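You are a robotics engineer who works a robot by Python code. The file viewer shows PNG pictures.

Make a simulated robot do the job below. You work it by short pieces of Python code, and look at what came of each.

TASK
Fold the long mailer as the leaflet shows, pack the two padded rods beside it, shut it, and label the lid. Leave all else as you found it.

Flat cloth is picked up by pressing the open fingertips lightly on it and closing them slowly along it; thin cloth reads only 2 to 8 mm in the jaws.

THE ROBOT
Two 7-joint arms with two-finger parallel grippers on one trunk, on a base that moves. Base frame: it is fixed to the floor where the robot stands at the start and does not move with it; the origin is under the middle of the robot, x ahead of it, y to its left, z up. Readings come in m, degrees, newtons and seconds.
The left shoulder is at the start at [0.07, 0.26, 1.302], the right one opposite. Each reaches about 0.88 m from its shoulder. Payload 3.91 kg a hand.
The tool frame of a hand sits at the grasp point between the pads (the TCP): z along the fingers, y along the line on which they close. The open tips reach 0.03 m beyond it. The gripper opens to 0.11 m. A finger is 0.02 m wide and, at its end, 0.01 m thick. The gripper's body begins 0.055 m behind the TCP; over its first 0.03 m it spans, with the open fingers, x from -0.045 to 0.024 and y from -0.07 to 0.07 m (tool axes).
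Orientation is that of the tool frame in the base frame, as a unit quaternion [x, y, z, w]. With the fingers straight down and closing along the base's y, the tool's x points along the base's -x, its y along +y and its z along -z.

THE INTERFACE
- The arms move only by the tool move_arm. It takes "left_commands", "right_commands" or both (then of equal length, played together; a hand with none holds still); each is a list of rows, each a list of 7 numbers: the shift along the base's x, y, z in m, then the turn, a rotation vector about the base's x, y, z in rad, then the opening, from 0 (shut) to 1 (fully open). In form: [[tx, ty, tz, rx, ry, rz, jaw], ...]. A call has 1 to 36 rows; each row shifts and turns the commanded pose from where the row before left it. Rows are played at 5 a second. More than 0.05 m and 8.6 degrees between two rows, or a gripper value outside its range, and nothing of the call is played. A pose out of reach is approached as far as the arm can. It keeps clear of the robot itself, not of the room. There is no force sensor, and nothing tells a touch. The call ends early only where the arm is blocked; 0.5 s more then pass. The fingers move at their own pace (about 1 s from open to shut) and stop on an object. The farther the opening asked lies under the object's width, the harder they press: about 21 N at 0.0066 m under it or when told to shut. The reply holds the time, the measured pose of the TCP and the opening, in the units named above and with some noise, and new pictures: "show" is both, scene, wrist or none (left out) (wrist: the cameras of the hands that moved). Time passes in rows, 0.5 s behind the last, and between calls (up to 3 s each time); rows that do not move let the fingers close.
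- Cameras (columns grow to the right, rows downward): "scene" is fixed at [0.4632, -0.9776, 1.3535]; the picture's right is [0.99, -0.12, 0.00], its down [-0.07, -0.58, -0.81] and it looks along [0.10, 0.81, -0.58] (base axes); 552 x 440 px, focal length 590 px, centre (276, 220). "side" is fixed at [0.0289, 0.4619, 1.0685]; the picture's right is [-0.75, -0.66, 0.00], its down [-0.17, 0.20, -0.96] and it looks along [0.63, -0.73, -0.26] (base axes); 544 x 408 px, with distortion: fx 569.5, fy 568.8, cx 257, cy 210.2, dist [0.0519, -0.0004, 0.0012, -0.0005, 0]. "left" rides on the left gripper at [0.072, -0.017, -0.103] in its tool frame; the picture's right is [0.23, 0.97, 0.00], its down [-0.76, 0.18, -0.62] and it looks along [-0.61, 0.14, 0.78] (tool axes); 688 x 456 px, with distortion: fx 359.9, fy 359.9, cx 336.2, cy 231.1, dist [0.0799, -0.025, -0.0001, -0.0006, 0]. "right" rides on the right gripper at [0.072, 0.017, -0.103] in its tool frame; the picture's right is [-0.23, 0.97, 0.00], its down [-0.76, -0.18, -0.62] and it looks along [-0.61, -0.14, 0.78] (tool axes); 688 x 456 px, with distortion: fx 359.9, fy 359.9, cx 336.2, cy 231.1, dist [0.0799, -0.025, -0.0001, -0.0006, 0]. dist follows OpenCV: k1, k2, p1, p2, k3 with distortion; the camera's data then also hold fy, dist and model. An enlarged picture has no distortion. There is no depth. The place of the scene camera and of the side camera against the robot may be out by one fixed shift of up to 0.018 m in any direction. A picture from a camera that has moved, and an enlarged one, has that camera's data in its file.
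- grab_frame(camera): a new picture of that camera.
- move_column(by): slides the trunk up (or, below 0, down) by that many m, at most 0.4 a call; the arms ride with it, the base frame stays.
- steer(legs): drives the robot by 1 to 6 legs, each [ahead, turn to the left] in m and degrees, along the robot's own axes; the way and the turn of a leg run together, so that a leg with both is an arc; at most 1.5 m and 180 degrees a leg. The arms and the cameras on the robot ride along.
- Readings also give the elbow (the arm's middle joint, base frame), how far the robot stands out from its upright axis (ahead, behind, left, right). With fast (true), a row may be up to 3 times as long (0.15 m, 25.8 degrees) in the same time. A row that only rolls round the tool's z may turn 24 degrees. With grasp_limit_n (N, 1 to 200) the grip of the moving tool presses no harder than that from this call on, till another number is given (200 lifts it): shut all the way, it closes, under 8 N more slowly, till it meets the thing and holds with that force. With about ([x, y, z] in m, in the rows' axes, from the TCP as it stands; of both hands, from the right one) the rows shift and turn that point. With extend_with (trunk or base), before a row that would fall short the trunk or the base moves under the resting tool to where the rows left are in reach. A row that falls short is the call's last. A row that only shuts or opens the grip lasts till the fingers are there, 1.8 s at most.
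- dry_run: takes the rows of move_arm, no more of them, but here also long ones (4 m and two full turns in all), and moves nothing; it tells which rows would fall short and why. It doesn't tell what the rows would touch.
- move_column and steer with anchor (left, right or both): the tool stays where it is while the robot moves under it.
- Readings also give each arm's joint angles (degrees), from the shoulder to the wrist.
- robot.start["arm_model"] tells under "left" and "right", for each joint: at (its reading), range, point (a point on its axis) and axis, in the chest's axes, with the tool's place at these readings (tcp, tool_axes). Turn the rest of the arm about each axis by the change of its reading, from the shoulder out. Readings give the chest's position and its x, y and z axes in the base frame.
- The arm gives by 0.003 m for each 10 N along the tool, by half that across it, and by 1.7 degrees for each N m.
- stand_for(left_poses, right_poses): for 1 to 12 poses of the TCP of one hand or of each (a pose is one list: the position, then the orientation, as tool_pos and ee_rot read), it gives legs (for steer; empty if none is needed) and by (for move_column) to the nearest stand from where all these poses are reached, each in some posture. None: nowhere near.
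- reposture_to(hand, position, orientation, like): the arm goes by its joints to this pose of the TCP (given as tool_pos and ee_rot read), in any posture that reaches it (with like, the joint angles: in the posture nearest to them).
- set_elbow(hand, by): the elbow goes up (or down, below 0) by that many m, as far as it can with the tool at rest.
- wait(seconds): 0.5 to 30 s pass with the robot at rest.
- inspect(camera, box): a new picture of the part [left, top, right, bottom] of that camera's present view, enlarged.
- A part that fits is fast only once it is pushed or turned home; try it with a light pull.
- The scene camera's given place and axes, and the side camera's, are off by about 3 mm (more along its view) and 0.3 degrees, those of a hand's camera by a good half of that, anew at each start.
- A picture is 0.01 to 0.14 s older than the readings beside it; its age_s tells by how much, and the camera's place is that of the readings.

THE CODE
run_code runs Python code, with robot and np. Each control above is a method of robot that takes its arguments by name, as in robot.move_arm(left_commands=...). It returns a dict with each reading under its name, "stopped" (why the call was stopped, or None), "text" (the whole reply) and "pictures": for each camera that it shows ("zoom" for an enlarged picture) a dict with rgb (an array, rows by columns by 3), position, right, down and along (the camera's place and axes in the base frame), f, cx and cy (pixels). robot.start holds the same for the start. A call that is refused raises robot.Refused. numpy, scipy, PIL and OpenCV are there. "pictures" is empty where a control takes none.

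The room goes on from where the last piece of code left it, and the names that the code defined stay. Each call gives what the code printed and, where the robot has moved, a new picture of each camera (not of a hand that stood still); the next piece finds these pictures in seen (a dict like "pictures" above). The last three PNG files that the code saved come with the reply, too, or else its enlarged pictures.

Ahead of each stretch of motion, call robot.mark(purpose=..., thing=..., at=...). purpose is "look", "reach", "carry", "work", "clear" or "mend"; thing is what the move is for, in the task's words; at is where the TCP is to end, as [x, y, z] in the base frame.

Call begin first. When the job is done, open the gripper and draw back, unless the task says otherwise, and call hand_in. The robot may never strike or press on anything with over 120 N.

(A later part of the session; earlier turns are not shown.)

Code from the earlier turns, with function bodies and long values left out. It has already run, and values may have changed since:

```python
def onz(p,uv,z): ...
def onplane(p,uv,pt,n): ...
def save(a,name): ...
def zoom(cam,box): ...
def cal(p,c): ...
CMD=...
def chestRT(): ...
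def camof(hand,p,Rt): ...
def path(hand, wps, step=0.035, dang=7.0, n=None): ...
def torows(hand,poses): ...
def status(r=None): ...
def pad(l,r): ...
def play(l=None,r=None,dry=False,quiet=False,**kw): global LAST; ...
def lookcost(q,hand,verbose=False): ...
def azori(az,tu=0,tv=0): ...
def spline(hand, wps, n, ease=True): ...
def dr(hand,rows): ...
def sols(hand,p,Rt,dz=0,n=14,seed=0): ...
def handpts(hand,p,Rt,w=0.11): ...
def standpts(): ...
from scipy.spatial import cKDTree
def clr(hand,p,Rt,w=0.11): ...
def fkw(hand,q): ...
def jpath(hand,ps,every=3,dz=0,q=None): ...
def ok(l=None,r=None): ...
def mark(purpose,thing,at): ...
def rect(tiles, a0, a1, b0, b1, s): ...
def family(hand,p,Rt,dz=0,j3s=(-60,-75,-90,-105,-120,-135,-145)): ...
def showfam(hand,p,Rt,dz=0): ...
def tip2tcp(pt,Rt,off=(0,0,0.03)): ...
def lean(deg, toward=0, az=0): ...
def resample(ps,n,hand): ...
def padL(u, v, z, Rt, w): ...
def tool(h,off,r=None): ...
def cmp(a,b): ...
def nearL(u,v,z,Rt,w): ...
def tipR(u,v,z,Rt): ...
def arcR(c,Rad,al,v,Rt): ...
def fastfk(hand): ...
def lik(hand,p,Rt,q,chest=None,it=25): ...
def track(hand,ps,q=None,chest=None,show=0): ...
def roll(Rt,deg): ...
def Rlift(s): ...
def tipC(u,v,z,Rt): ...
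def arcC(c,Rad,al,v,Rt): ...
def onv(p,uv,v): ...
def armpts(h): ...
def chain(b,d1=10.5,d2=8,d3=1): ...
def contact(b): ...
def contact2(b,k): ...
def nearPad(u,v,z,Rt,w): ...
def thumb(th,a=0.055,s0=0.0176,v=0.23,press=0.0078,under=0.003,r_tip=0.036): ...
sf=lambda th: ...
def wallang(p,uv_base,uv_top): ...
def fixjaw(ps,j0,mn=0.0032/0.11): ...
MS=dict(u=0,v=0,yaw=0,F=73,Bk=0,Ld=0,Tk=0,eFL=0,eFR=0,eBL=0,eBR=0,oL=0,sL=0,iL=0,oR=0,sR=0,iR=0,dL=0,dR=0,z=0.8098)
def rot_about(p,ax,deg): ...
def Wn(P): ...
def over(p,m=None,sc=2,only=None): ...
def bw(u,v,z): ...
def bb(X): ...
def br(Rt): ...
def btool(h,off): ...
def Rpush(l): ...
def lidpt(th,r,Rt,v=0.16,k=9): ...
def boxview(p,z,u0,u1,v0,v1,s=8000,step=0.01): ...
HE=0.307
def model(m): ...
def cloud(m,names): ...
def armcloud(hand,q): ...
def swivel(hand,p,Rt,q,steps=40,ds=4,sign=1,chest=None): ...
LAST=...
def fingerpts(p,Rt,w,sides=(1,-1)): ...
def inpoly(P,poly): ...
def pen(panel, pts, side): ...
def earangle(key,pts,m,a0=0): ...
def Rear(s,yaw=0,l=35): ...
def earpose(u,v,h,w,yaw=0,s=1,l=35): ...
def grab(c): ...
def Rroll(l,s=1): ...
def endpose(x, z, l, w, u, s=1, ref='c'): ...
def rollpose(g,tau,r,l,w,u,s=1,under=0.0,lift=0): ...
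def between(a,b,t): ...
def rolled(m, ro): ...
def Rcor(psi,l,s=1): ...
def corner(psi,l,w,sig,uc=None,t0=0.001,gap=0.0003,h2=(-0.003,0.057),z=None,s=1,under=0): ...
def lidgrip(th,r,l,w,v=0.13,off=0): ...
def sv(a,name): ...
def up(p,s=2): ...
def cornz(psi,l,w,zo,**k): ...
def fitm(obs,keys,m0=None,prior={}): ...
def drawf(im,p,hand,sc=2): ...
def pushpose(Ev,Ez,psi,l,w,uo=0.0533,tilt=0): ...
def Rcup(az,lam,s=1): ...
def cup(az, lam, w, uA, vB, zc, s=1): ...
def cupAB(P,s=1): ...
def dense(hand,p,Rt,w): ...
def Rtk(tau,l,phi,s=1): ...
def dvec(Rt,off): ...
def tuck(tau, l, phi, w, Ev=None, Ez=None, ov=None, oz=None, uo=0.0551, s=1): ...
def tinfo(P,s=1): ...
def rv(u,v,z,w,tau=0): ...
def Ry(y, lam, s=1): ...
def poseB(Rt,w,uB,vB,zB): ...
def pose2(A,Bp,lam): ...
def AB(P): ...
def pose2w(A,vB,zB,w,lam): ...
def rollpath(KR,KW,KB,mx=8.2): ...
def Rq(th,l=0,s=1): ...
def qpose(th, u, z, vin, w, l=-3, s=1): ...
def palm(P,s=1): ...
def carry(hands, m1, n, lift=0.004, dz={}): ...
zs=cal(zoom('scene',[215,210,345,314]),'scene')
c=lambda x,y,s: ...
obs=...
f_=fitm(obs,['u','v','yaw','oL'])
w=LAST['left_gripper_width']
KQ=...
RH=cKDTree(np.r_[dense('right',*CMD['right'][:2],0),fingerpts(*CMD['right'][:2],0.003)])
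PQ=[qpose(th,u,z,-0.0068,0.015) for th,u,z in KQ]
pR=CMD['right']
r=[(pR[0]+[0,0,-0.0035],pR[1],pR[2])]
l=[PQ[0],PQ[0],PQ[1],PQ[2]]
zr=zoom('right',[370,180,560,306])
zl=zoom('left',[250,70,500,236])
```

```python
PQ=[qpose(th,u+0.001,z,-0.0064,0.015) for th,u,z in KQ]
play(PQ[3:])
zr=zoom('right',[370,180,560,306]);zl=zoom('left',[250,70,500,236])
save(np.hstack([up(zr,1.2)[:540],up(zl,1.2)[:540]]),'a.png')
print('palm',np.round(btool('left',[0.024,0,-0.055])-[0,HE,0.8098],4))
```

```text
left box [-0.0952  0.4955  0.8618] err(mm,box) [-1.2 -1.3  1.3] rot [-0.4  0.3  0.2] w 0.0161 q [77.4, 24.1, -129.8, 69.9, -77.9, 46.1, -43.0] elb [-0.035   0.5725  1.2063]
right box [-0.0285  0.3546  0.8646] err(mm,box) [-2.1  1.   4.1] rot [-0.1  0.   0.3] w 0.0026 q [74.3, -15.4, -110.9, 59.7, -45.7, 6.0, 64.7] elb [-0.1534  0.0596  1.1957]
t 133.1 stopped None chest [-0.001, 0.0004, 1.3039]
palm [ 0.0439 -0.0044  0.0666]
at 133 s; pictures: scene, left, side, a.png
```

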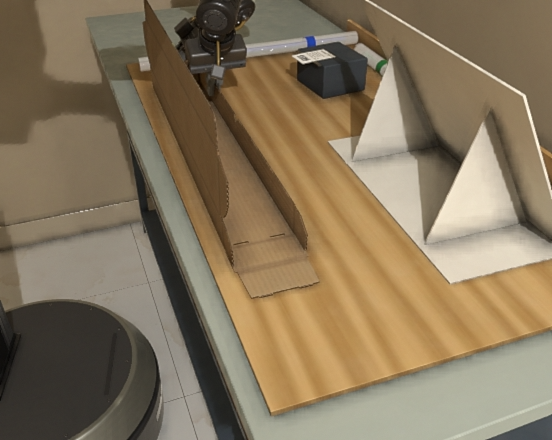

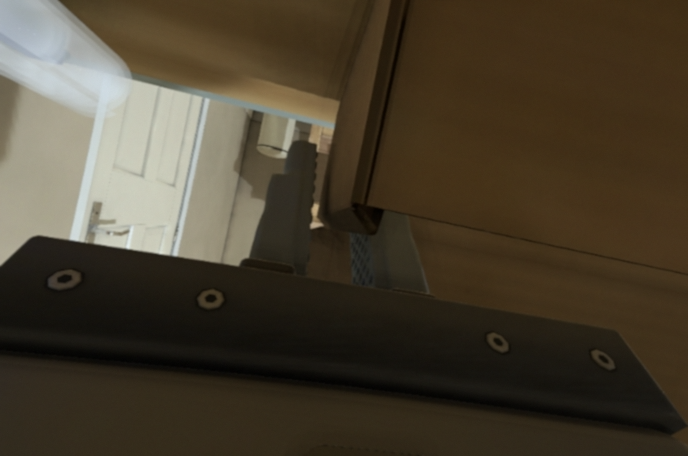

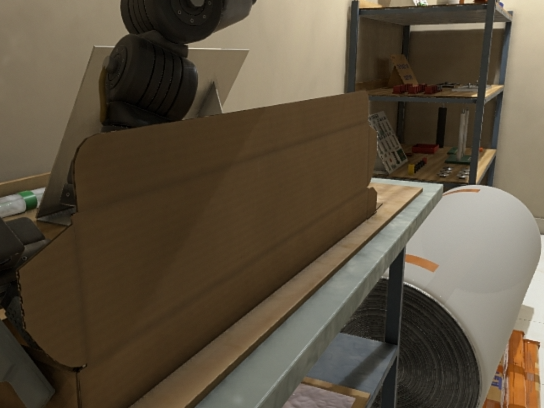

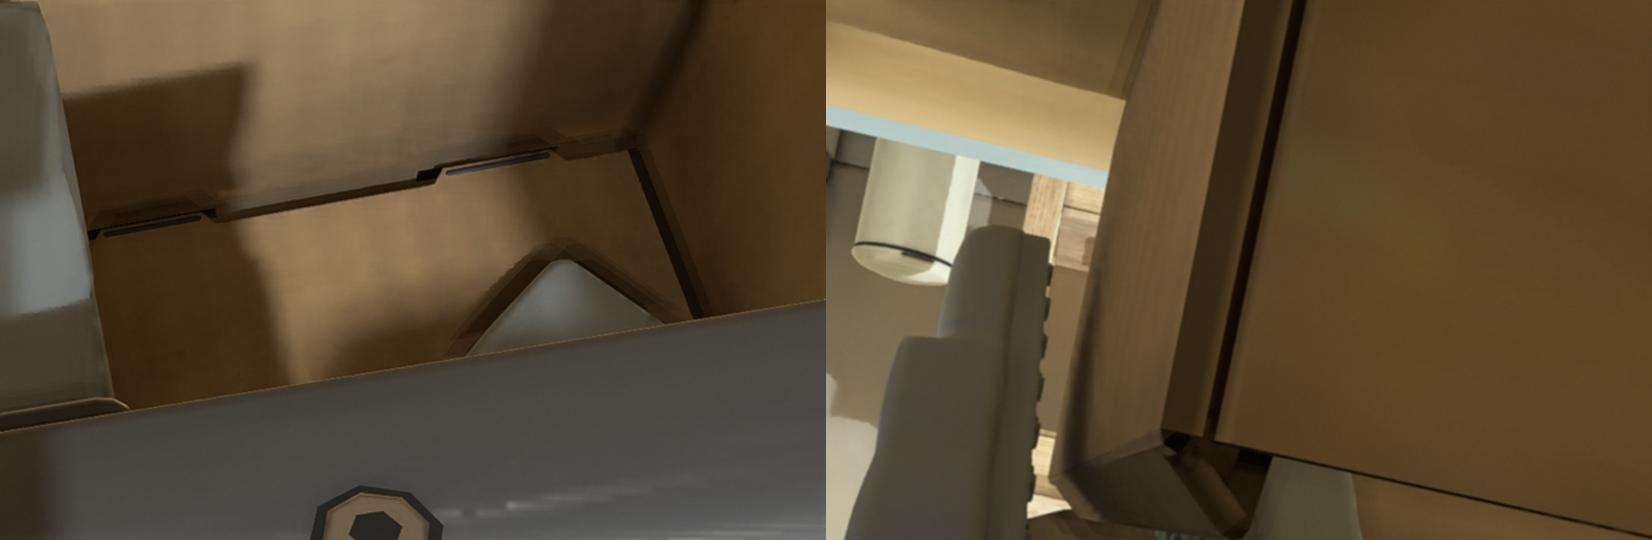

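```python
P1=qpose(52,-0.038,0.0235,-0.0035,0.015)
mark('work','left end wall: press the tabs into their slots',P1[0])
play(path('left',[(P1[0],P1[1],P1[2],2)]))
zr=zoom('right',[370,180,560,306]);zl=zoom('left',[250,120,500,286])
save(np.hstack([up(zr,1.2)[:540],up(zl,1.2)[:540]]),'a.png')
print('palm',np.round(btool('left',[0.024,0,-0.055])-[0,HE,0.8098],4),'pad',np.round(btool('left',[0,0.008,0.03])-[0,HE,0.8098],4))
```

```text
left box [-0.0964  0.4976  0.8531] err(mm,box) [-1.4 -2.1  1.1] rot [-0.4  0.4  0.1] w 0.016 q [76.5, 23.7, -130.4, 68.5, -77.5, 46.4, -43.9] elb [-0.0352  0.5727  1.2042]
right box [-0.0285  0.3546  0.8646] err(mm,box) [-2.1  1.   4.1] rot [-0.1  0.   0.3] w 0.0026 q [74.3, -15.4, -111.0, 59.6, -45.7, 6.0, 64.7] elb [-0.1534  0.0596  1.1957]
t 134.0 stopped None chest [-0.001, -0.0, 1.304]
palm [ 0.0427 -0.0024  0.0578] pad [-0.0395 -0.0063  0.0248]
at 134 s; pictures: scene, left, side, a.png
```

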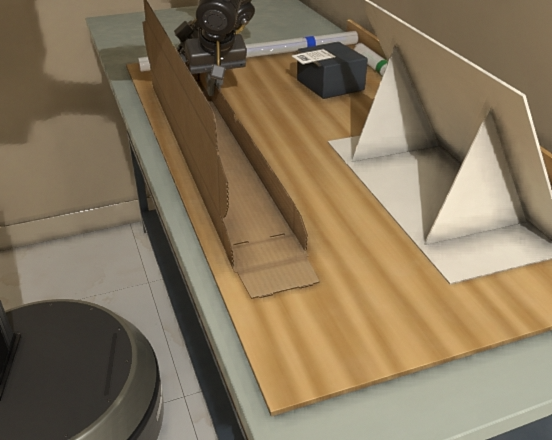

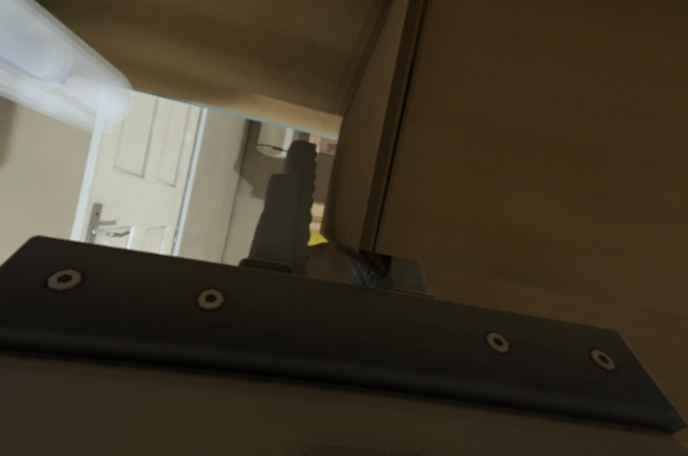

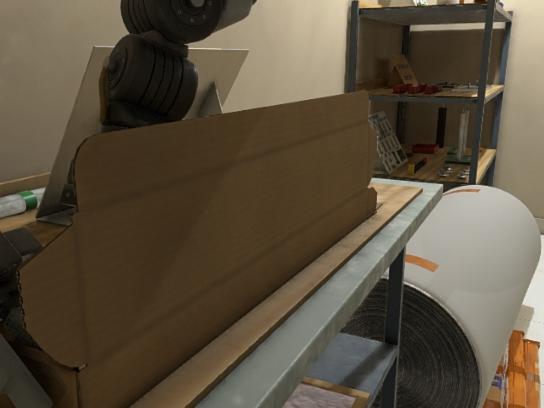

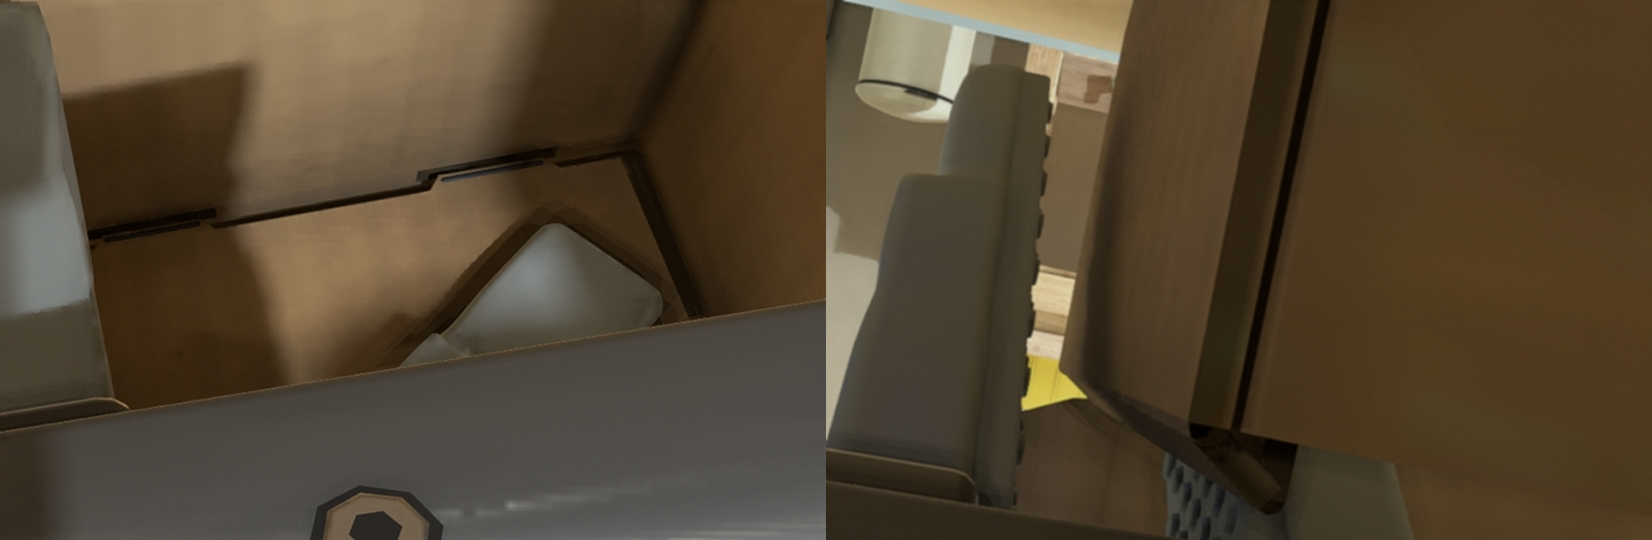

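```python
P1=qpose(52,-0.038,0.0155,-0.0035,0.015)
play(path('left',[(P1[0],P1[1],P1[2],2)]))
zr=zoom('right',[370,180,560,306]);zl=zoom('left',[250,150,500,316])
save(np.hstack([up(zr,1.2)[:540],up(zl,1.2)[:540]]),'a.png')
print('palm',np.round(btool('left',[0.024,0,-0.055])-[0,HE,0.8098],4),'pad',np.round(btool('left',[0,0.008,0.03])-[0,HE,0.8098],4))
```

```text
left box [-0.0949  0.4974  0.8485] err(mm,box) [ 0.1 -2.4  4.5] rot [-0.3 -0.6  0. ] w 0.0158 q [76.0, 23.7, -130.1, 68.3, -76.8, 45.1, -43.4] elb [-0.0376  0.5741  1.1956]
right box [-0.029   0.3547  0.864 ] err(mm,box) [-2.7  1.2  3.5] rot [-0.2 -0.2  0.3] w 0.0026 q [74.2, -15.5, -111.0, 59.5, -45.6, 5.9, 64.6] elb [-0.1531  0.0633  1.195 ]
t 134.8 stopped None chest [-0.0017, -0.0014, 1.3038]
palm [ 0.0439 -0.0027  0.0543] pad [-0.0377 -0.0065  0.0198]
at 135 s; pictures: scene, left, side, a.png
```

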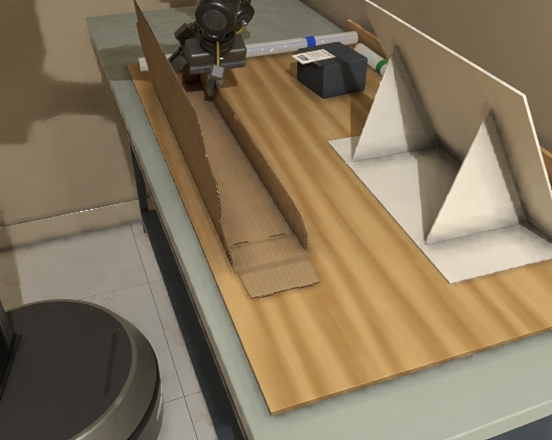

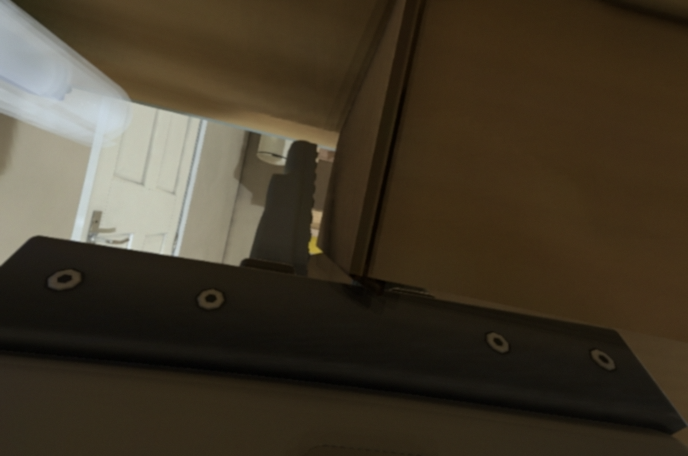

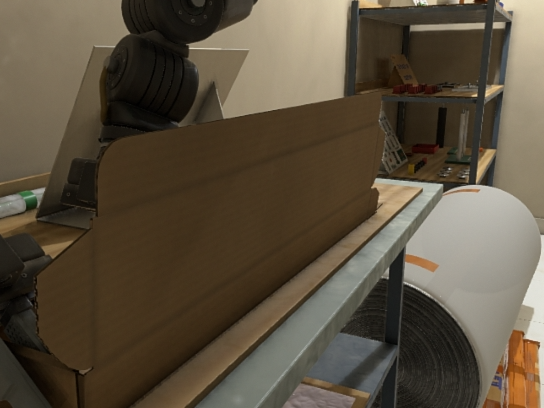

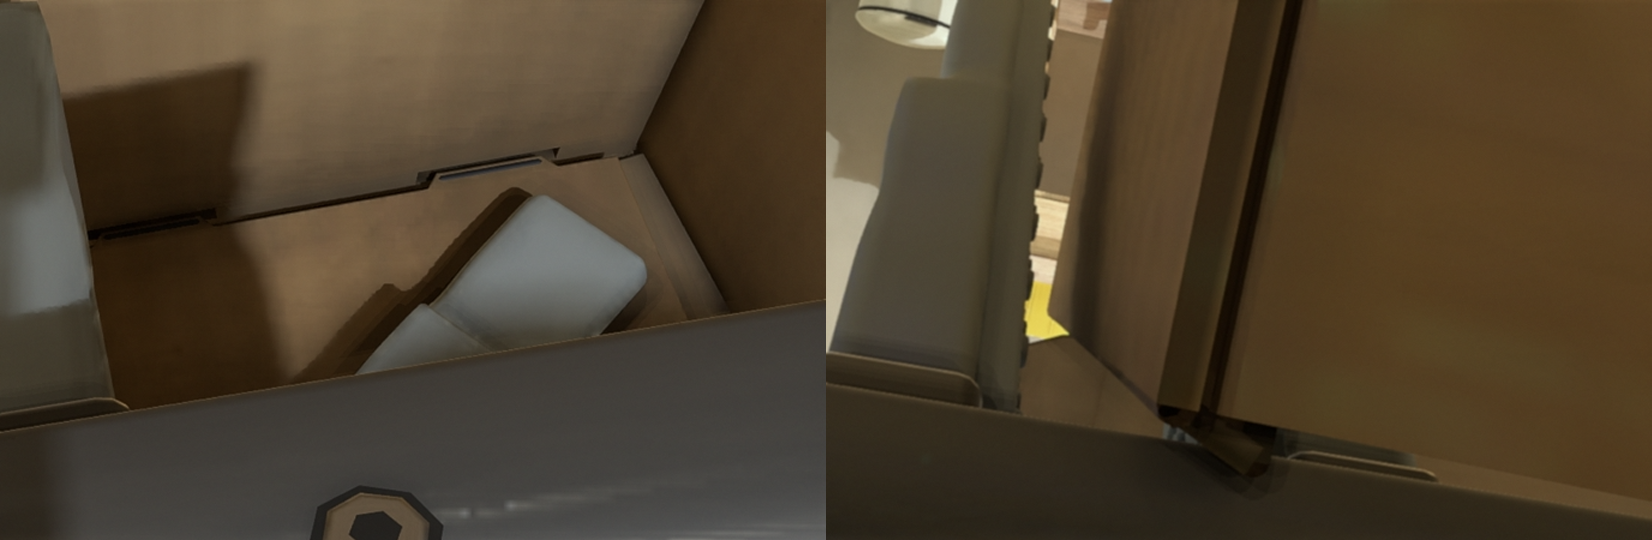

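```python
z1=zoom('right',[420,195,535,271]);z2=zoom('left',[310,235,425,311]);z3=cal(zoom('side',[0,300,130,398]),'side')
g=lambda p,s,k=1.6:np.clip(255*(up(p,s)/255.)**(1/k),0,255)
save(np.hstack([g(z1,1.2)[:540],g(z2,1.2,2)[:540]]),'a.png');save(g(z3,1.5,2),'b.png')
zs=cal(zoom('scene',[215,210,345,314]),'scene');save(over(zs,dict(MS,Bk=84),1.5),'c.png')
```

```text
at 135 s; pictures: a.png, b.png, c.png
```

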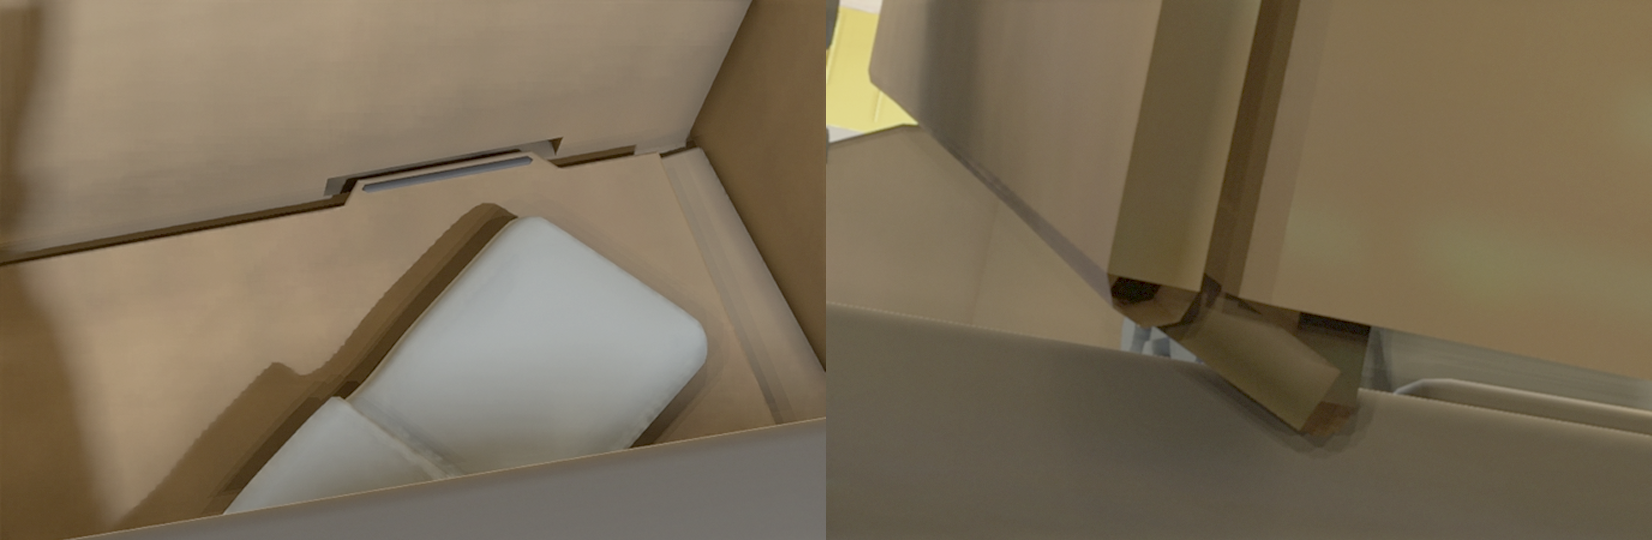

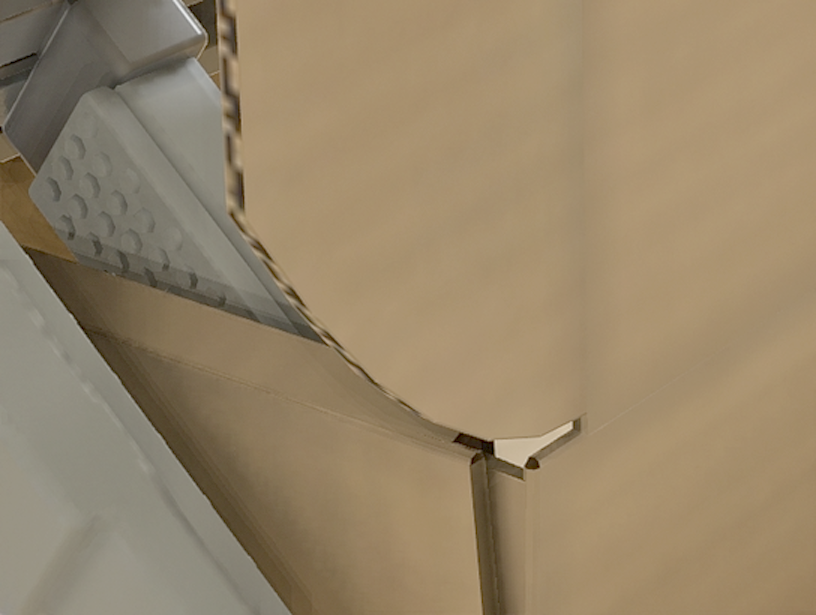

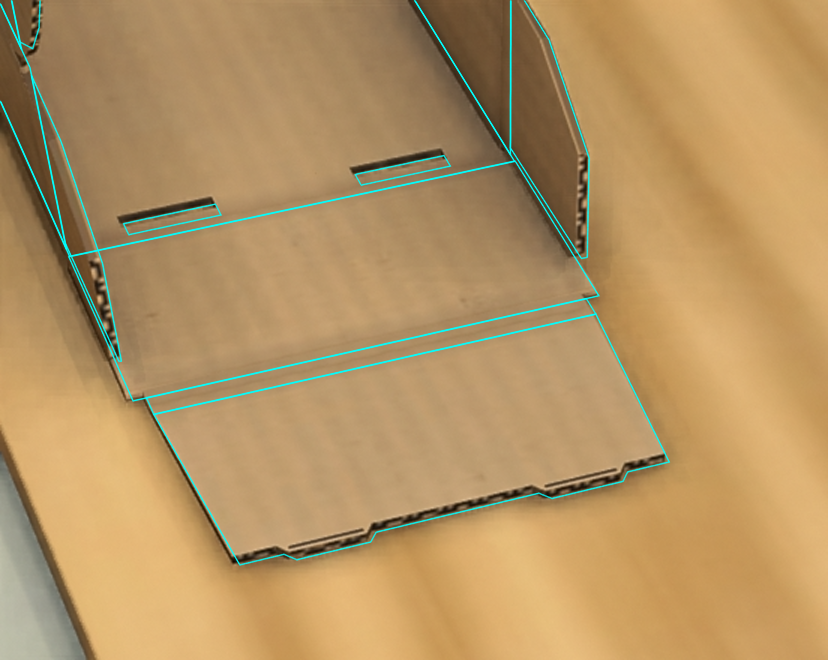

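```python
P1=qpose(52,-0.039,0.0085,-0.0035,0.015)
play(path('left',[(P1[0],P1[1],P1[2],2)]))
z1=zoom('right',[420,195,535,271]);z2=zoom('left',[310,235,425,311]);z3=cal(zoom('side',[0,300,130,398]),'side')
save(np.hstack([g(z1,1.2)[:540],g(z2,1.2,2)[:540]]),'a.png');save(g(z3,1.5,2),'b.png')
print('palm',np.round(btool('left',[0.024,0,-0.055])-[0,HE,0.8098],4),'pad',np.round(btool('left',[0,0.008,0.03])-[0,HE,0.8098],4))
```

```text
left box [-0.0942  0.4975  0.8454] err(mm,box) [ 1.8 -2.2  8.4] rot [-0.4 -2.3  0. ] w 0.0155 q [75.8, 24.4, -129.1, 69.0, -75.8, 43.2, -42.2] elb [-0.0389  0.5785  1.1961]
right box [-0.0295  0.3548  0.864 ] err(mm,box) [-3.2  1.2  3.5] rot [ 0.  -0.5  0.3] w 0.0026 q [74.1, -15.5, -111.1, 59.4, -45.4, 5.6, 64.5] elb [-0.1531  0.0633  1.195 ]
t 135.5 stopped None chest [-0.0045, -0.0003, 1.3042]
palm [ 0.0441 -0.0025  0.0528] pad [-0.0365 -0.0064  0.016 ]
at 135 s; pictures: scene, left, side, a.png, b.png
```

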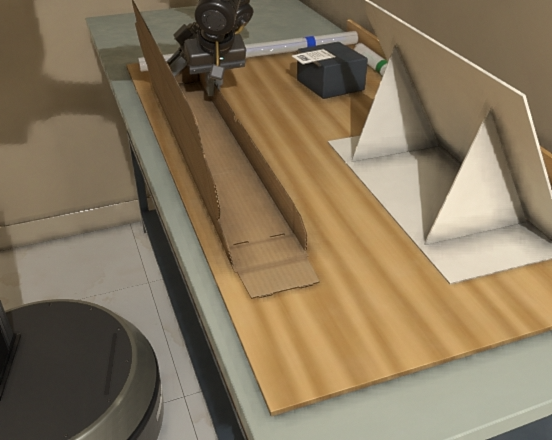

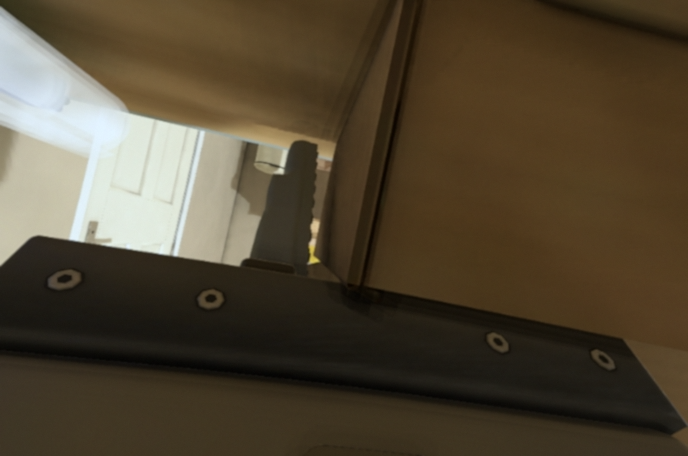

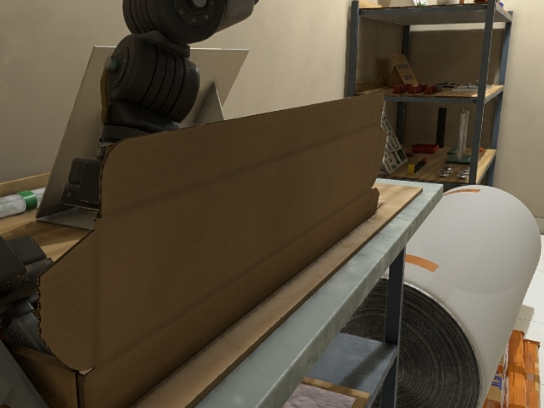

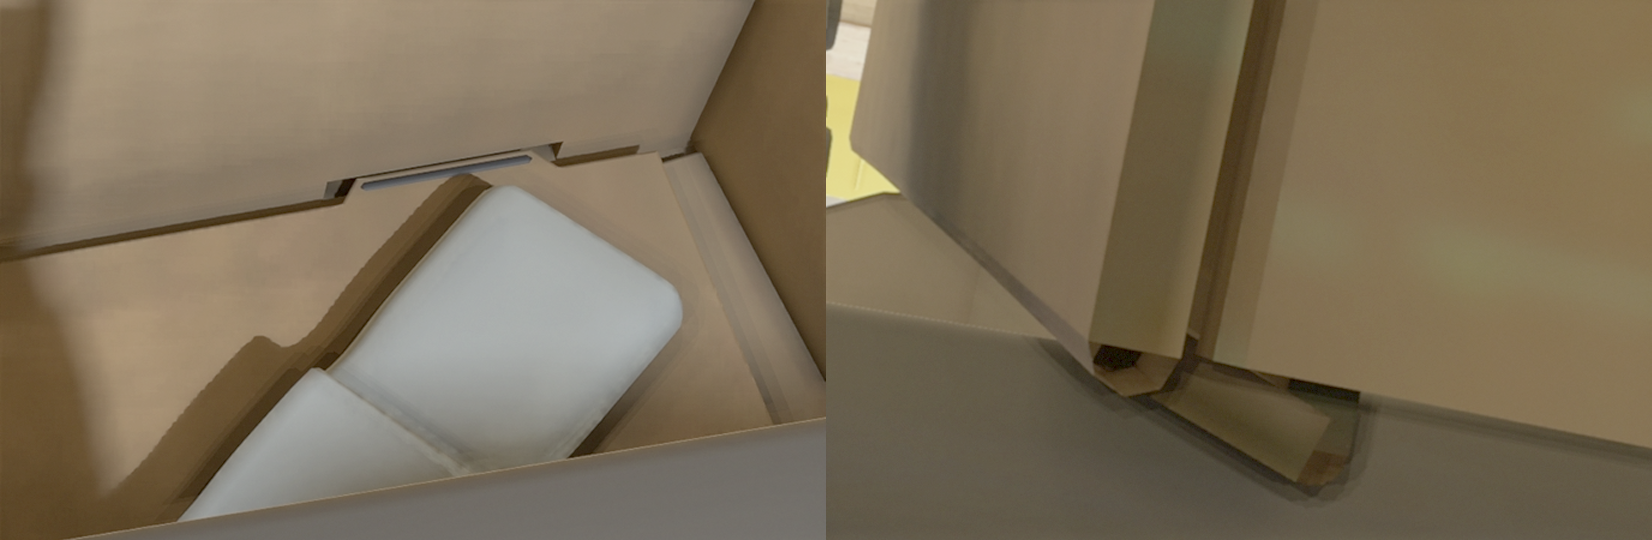

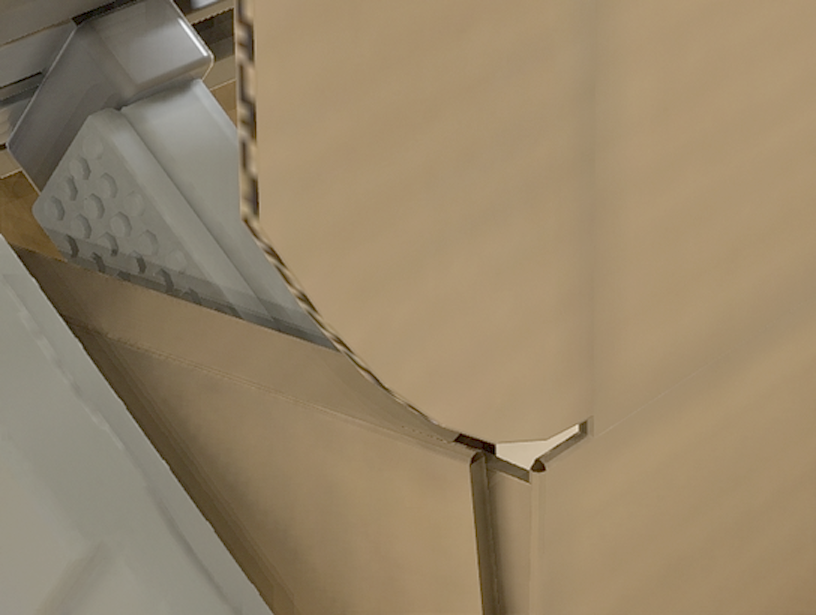

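```python
def onbv(p,uv,v): 
    o=bw(0,v,0);return bb(onplane(p,uv,o,bw(0,v+1,0)-o))-[0,0,0.8098]
z1=zoom('right',[470,205,515,235]);z2=zoom('right',[385,218,430,248])
save(np.hstack([g(z1,1.2,2)[:540],g(z2,1.2,2.5)[:540]]),'a.png')
z1o=zoom('right',[420,195,535,271])
for uv in[(329,181),(562,143)]: print('slot corner',np.round(bb(onz(z1o,c(*uv,1.2),0.8111))-[0,HE,0.8098],4))
for uv in[(0,262),(345,203),(552,166),(660,153),(357,179),(533,151),(365,186),(530,159)]: print(np.round(onbv(z1o,c(*uv,1.2),HE-0.0066)-[0,HE,0],4))
```

```text
slot corner [-0.018  -0.0064  0.0013]
slot corner [-0.0408 -0.0059  0.0013]
[ 0.0155 -0.0066  0.0041]
[-0.0189 -0.0066  0.0041]
[-0.039  -0.0066  0.0039]
[-0.0491 -0.0066  0.0045]
[-0.0207 -0.0066  0.0017]
[-0.0377 -0.0066  0.0019]
[-0.0212 -0.0066  0.0026]
[-0.0372 -0.0066  0.0027]
at 135 s; pictures: a.png
```

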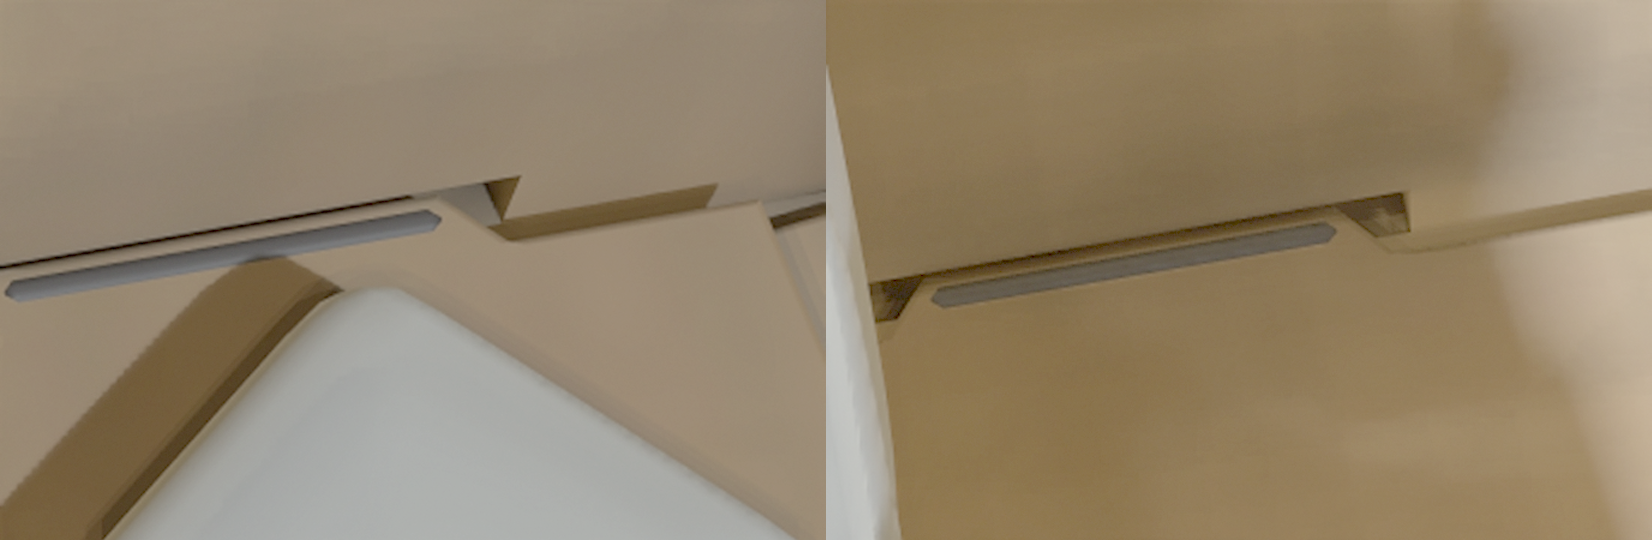

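```python
P1=qpose(52,-0.040,0.0035,-0.0015,0.015)
play(path('left',[(P1[0],P1[1],P1[2],2)]))
def looktabs():
    z1=zoom('right',[470,205,515,235]);z2=zoom('right',[385,218,430,248])
    save(np.hstack([g(z1,1.2,2)[:540],g(z2,1.2,2.5)[:540]]),'a.png')
    z1=zoom('right',[420,195,535,271]);z2=zoom('left',[310,245,425,321])
    save(np.hstack([g(z1,1.2)[:540],g(z2,1.2,2)[:540]]),'b.png')
    print('palm',np.round(btool('left',[0.024,0,-0.055])-[0,HE,0.8098],4),'pad',np.round(btool('left',[0,0.008,0.03])-[0,HE,0.8098],4))
looktabs()
```

```text
left box [-0.0949  0.4991  0.843 ] err(mm,box) [ 2.1 -2.6 11. ] rot [-0.5 -3.4  0. ] w 0.0154 q [75.8, 25.1, -128.3, 70.0, -75.2, 41.5, -41.3] elb [-0.0373  0.5781  1.1984]
right box [-0.031  0.354  0.865] err(mm,box) [-4.6  0.4  4.5] rot [ 0.1 -0.6  0.1] w 0.0026 q [74.1, -15.5, -111.1, 59.4, -45.3, 5.6, 64.5] elb [-0.1479  0.0619  1.1927]
t 136.1 stopped None chest [-0.0034, -0.0035, 1.3033]
palm [ 0.0431 -0.0009  0.0515] pad [-0.0368 -0.0048  0.0132]
at 136 s; pictures: scene, side, a.png, b.png
```

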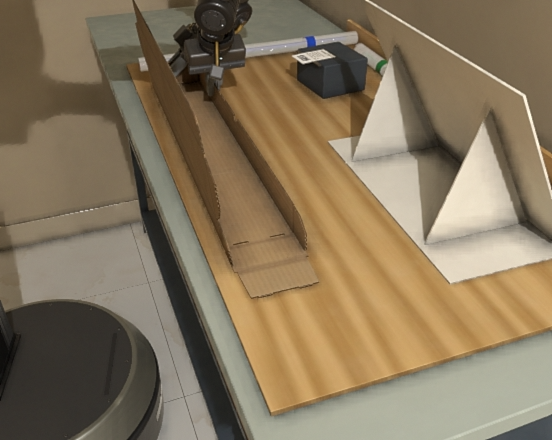

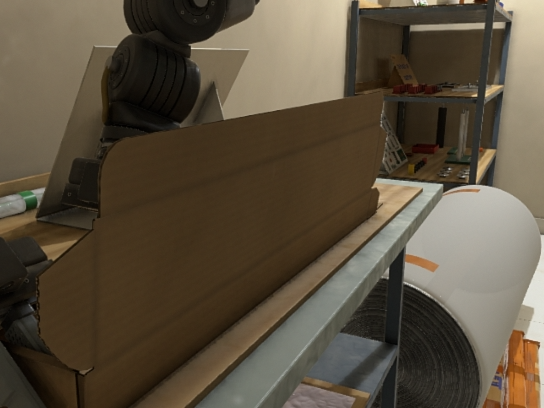

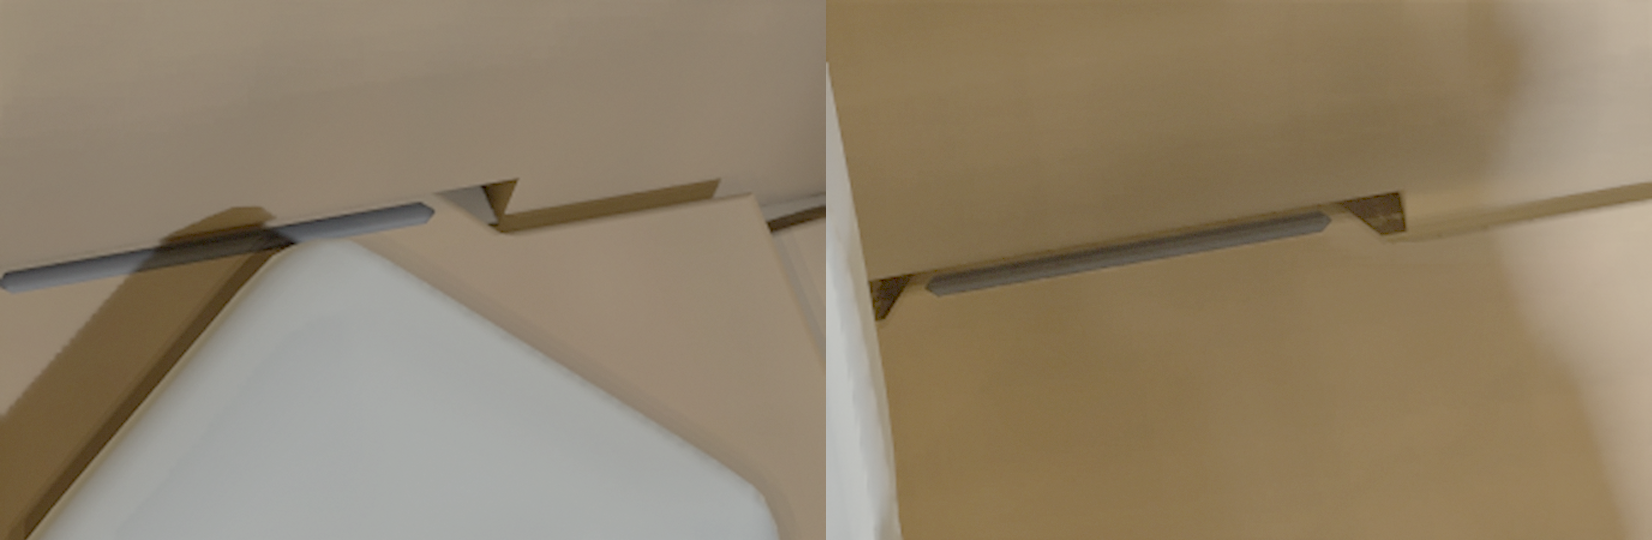

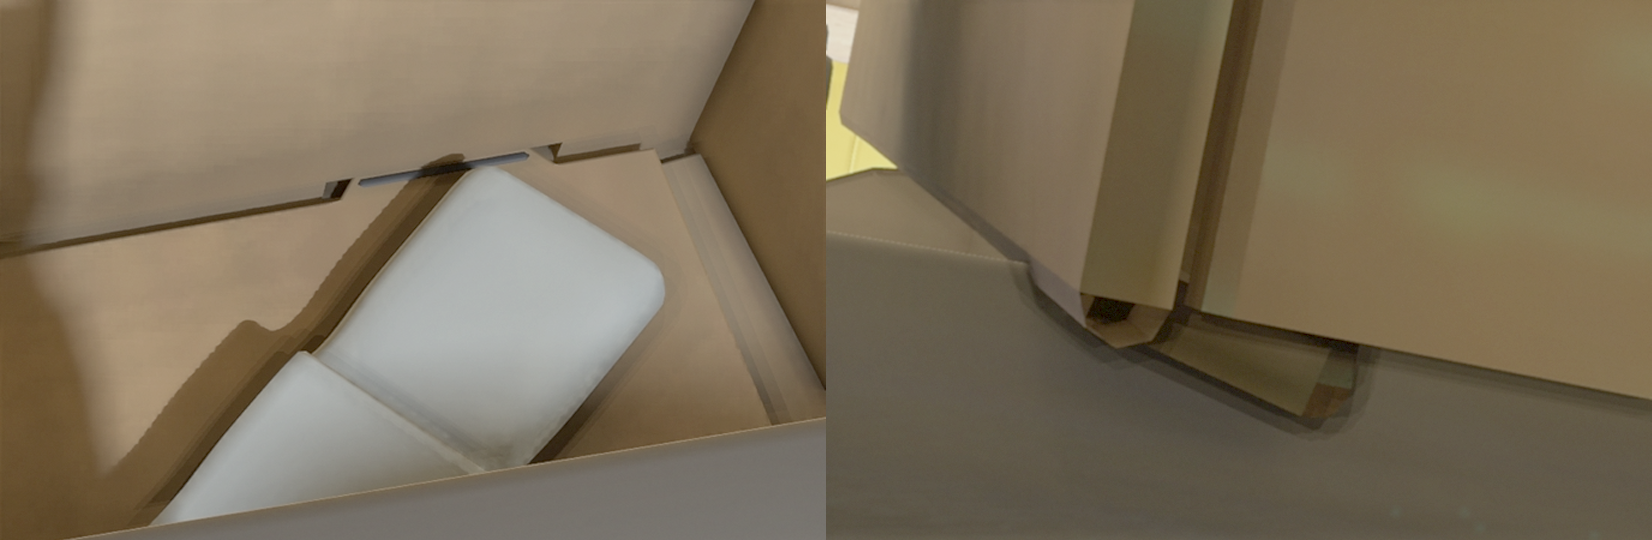

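```python
def ppose(th,up_,zp,vin,w=0.015,l=-3,s=1):
    P=qpose(th,0,0,vin,w,l,s);pm=bb(P[0]+P[1].apply([0.024,0,-0.055]))-[0,s*HE,0.8098]
    return qpose(th,up_-pm[0],zp-pm[2],vin,w,l,s)
print(palm(CMD['left']))
P1=ppose(55,0.0415,0.032,-0.0015)
play(path('left',[(P1[0],P1[1],P1[2],2)]))
looktabs()
```

```text
[0.042  0.0015 0.0371]
left box [-0.0938  0.4975  0.8436] err(mm,box) [ 4.3 -4.2 13.6] rot [-0.6 -5.3  0.4] w 0.0157 q [75.3, 24.0, -129.1, 67.4, -76.3, 43.7, -43.4] elb [-0.0382  0.5764  1.1935]
right box [-0.0309  0.3555  0.8643] err(mm,box) [-4.6  1.9  3.8] rot [ 0.2 -0.4 -0.1] w 0.0026 q [74.0, -15.4, -111.0, 59.3, -45.4, 5.6, 64.8] elb [-0.1547  0.0662  1.1951]
t 137.0 stopped None chest [-0.0062, -0.002, 1.3027]
palm [ 0.0445 -0.0021  0.051 ] pad [-0.036  -0.0066  0.0142]
at 137 s; pictures: scene, side, a.png, b.png
```

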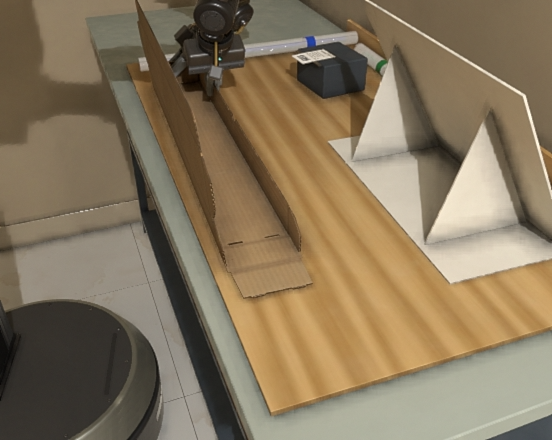

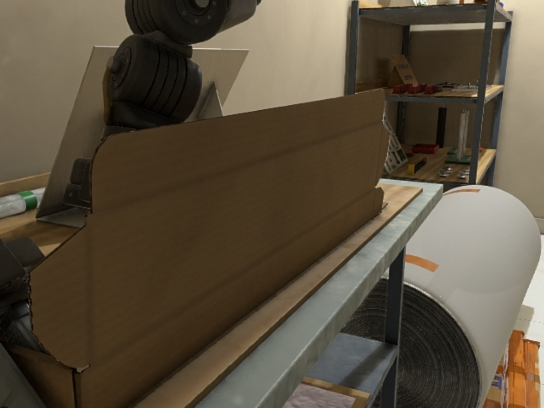

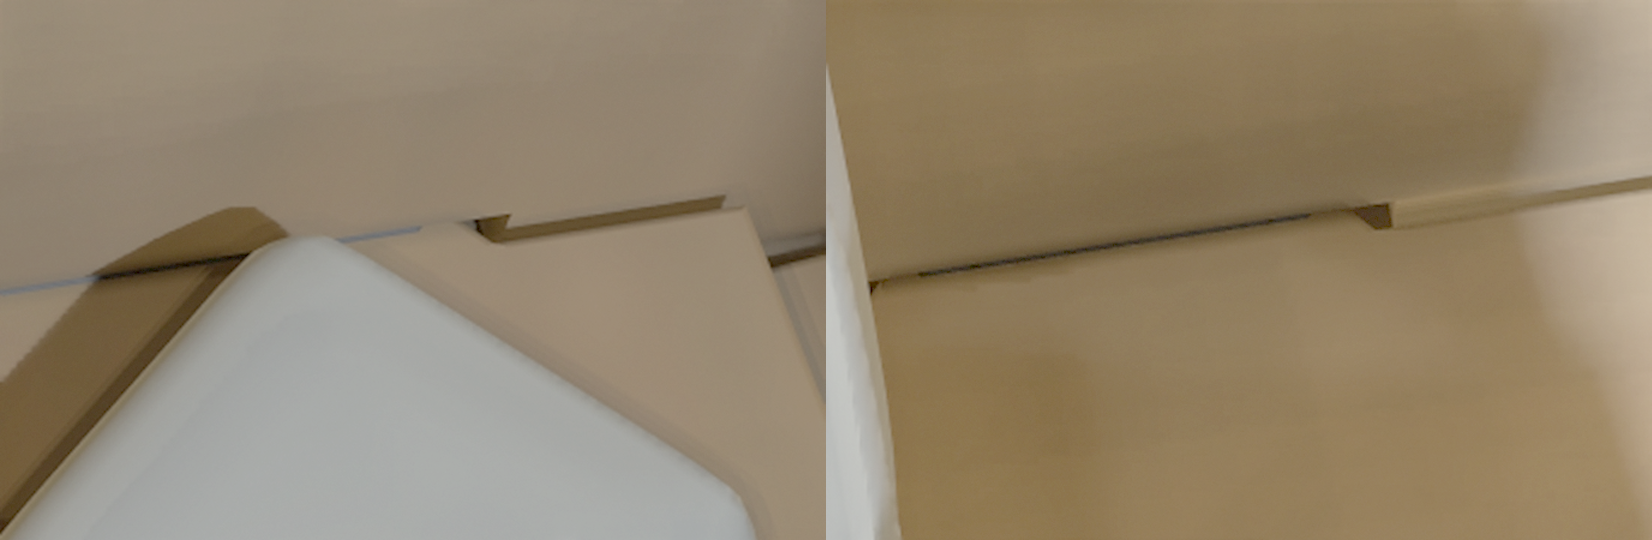

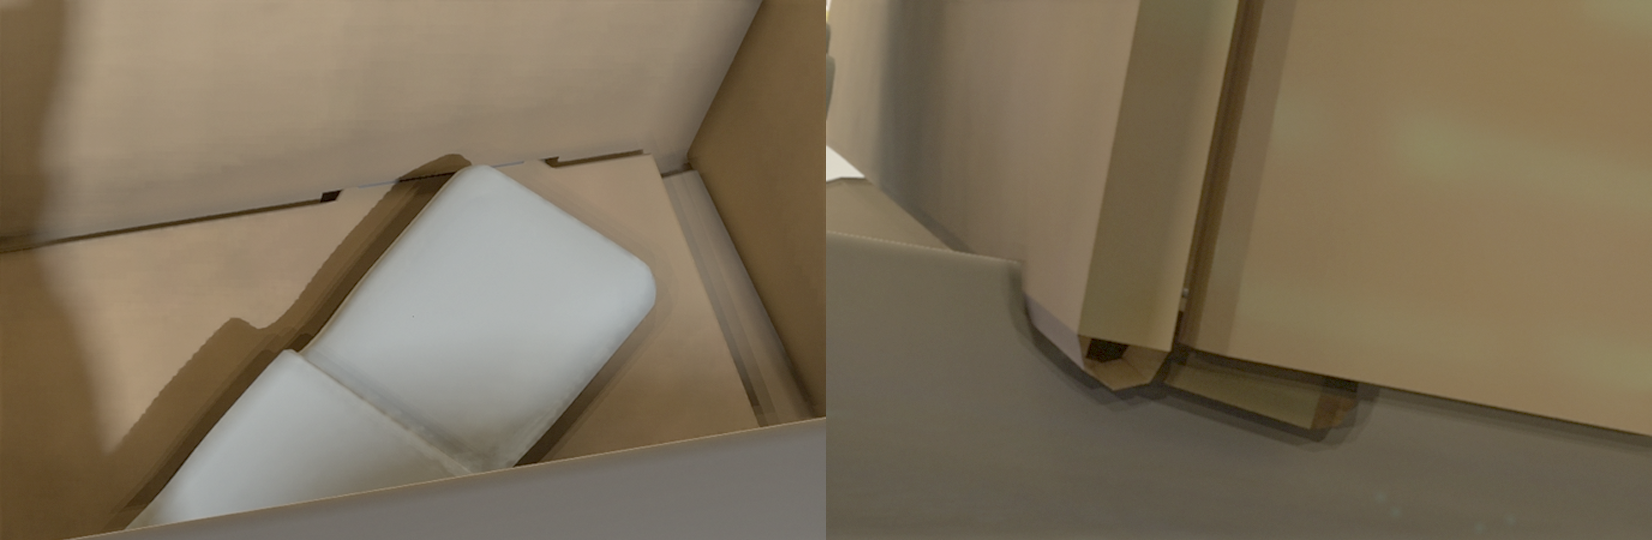

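```python
P1=ppose(56,0.0405,0.029,-0.0008)
play(path('left',[(P1[0],P1[1],P1[2],1)]))
looktabs()
```

```text
left box [-0.0947  0.495   0.8442] err(mm,box) [ 4.6 -7.5 16.2] rot [-1.1 -5.3  1.4] w 0.0157 q [75.0, 23.6, -129.4, 65.9, -76.8, 45.6, -44.4] elb [-0.0399  0.5713  1.1906]
right box [-0.0309  0.3555  0.8643] err(mm,box) [-4.6  1.9  3.8] rot [ 0.2 -0.6 -0.2] w 0.0026 q [73.9, -15.4, -111.0, 59.3, -45.3, 5.5, 64.8] elb [-0.1512  0.0635  1.194 ]
t 137.6 stopped None chest [-0.0066, -0.0019, 1.3027]
palm [ 0.044  -0.0035  0.0506] pad [-0.0371 -0.0097  0.0153]
at 138 s; pictures: scene, side, a.png, b.png
```

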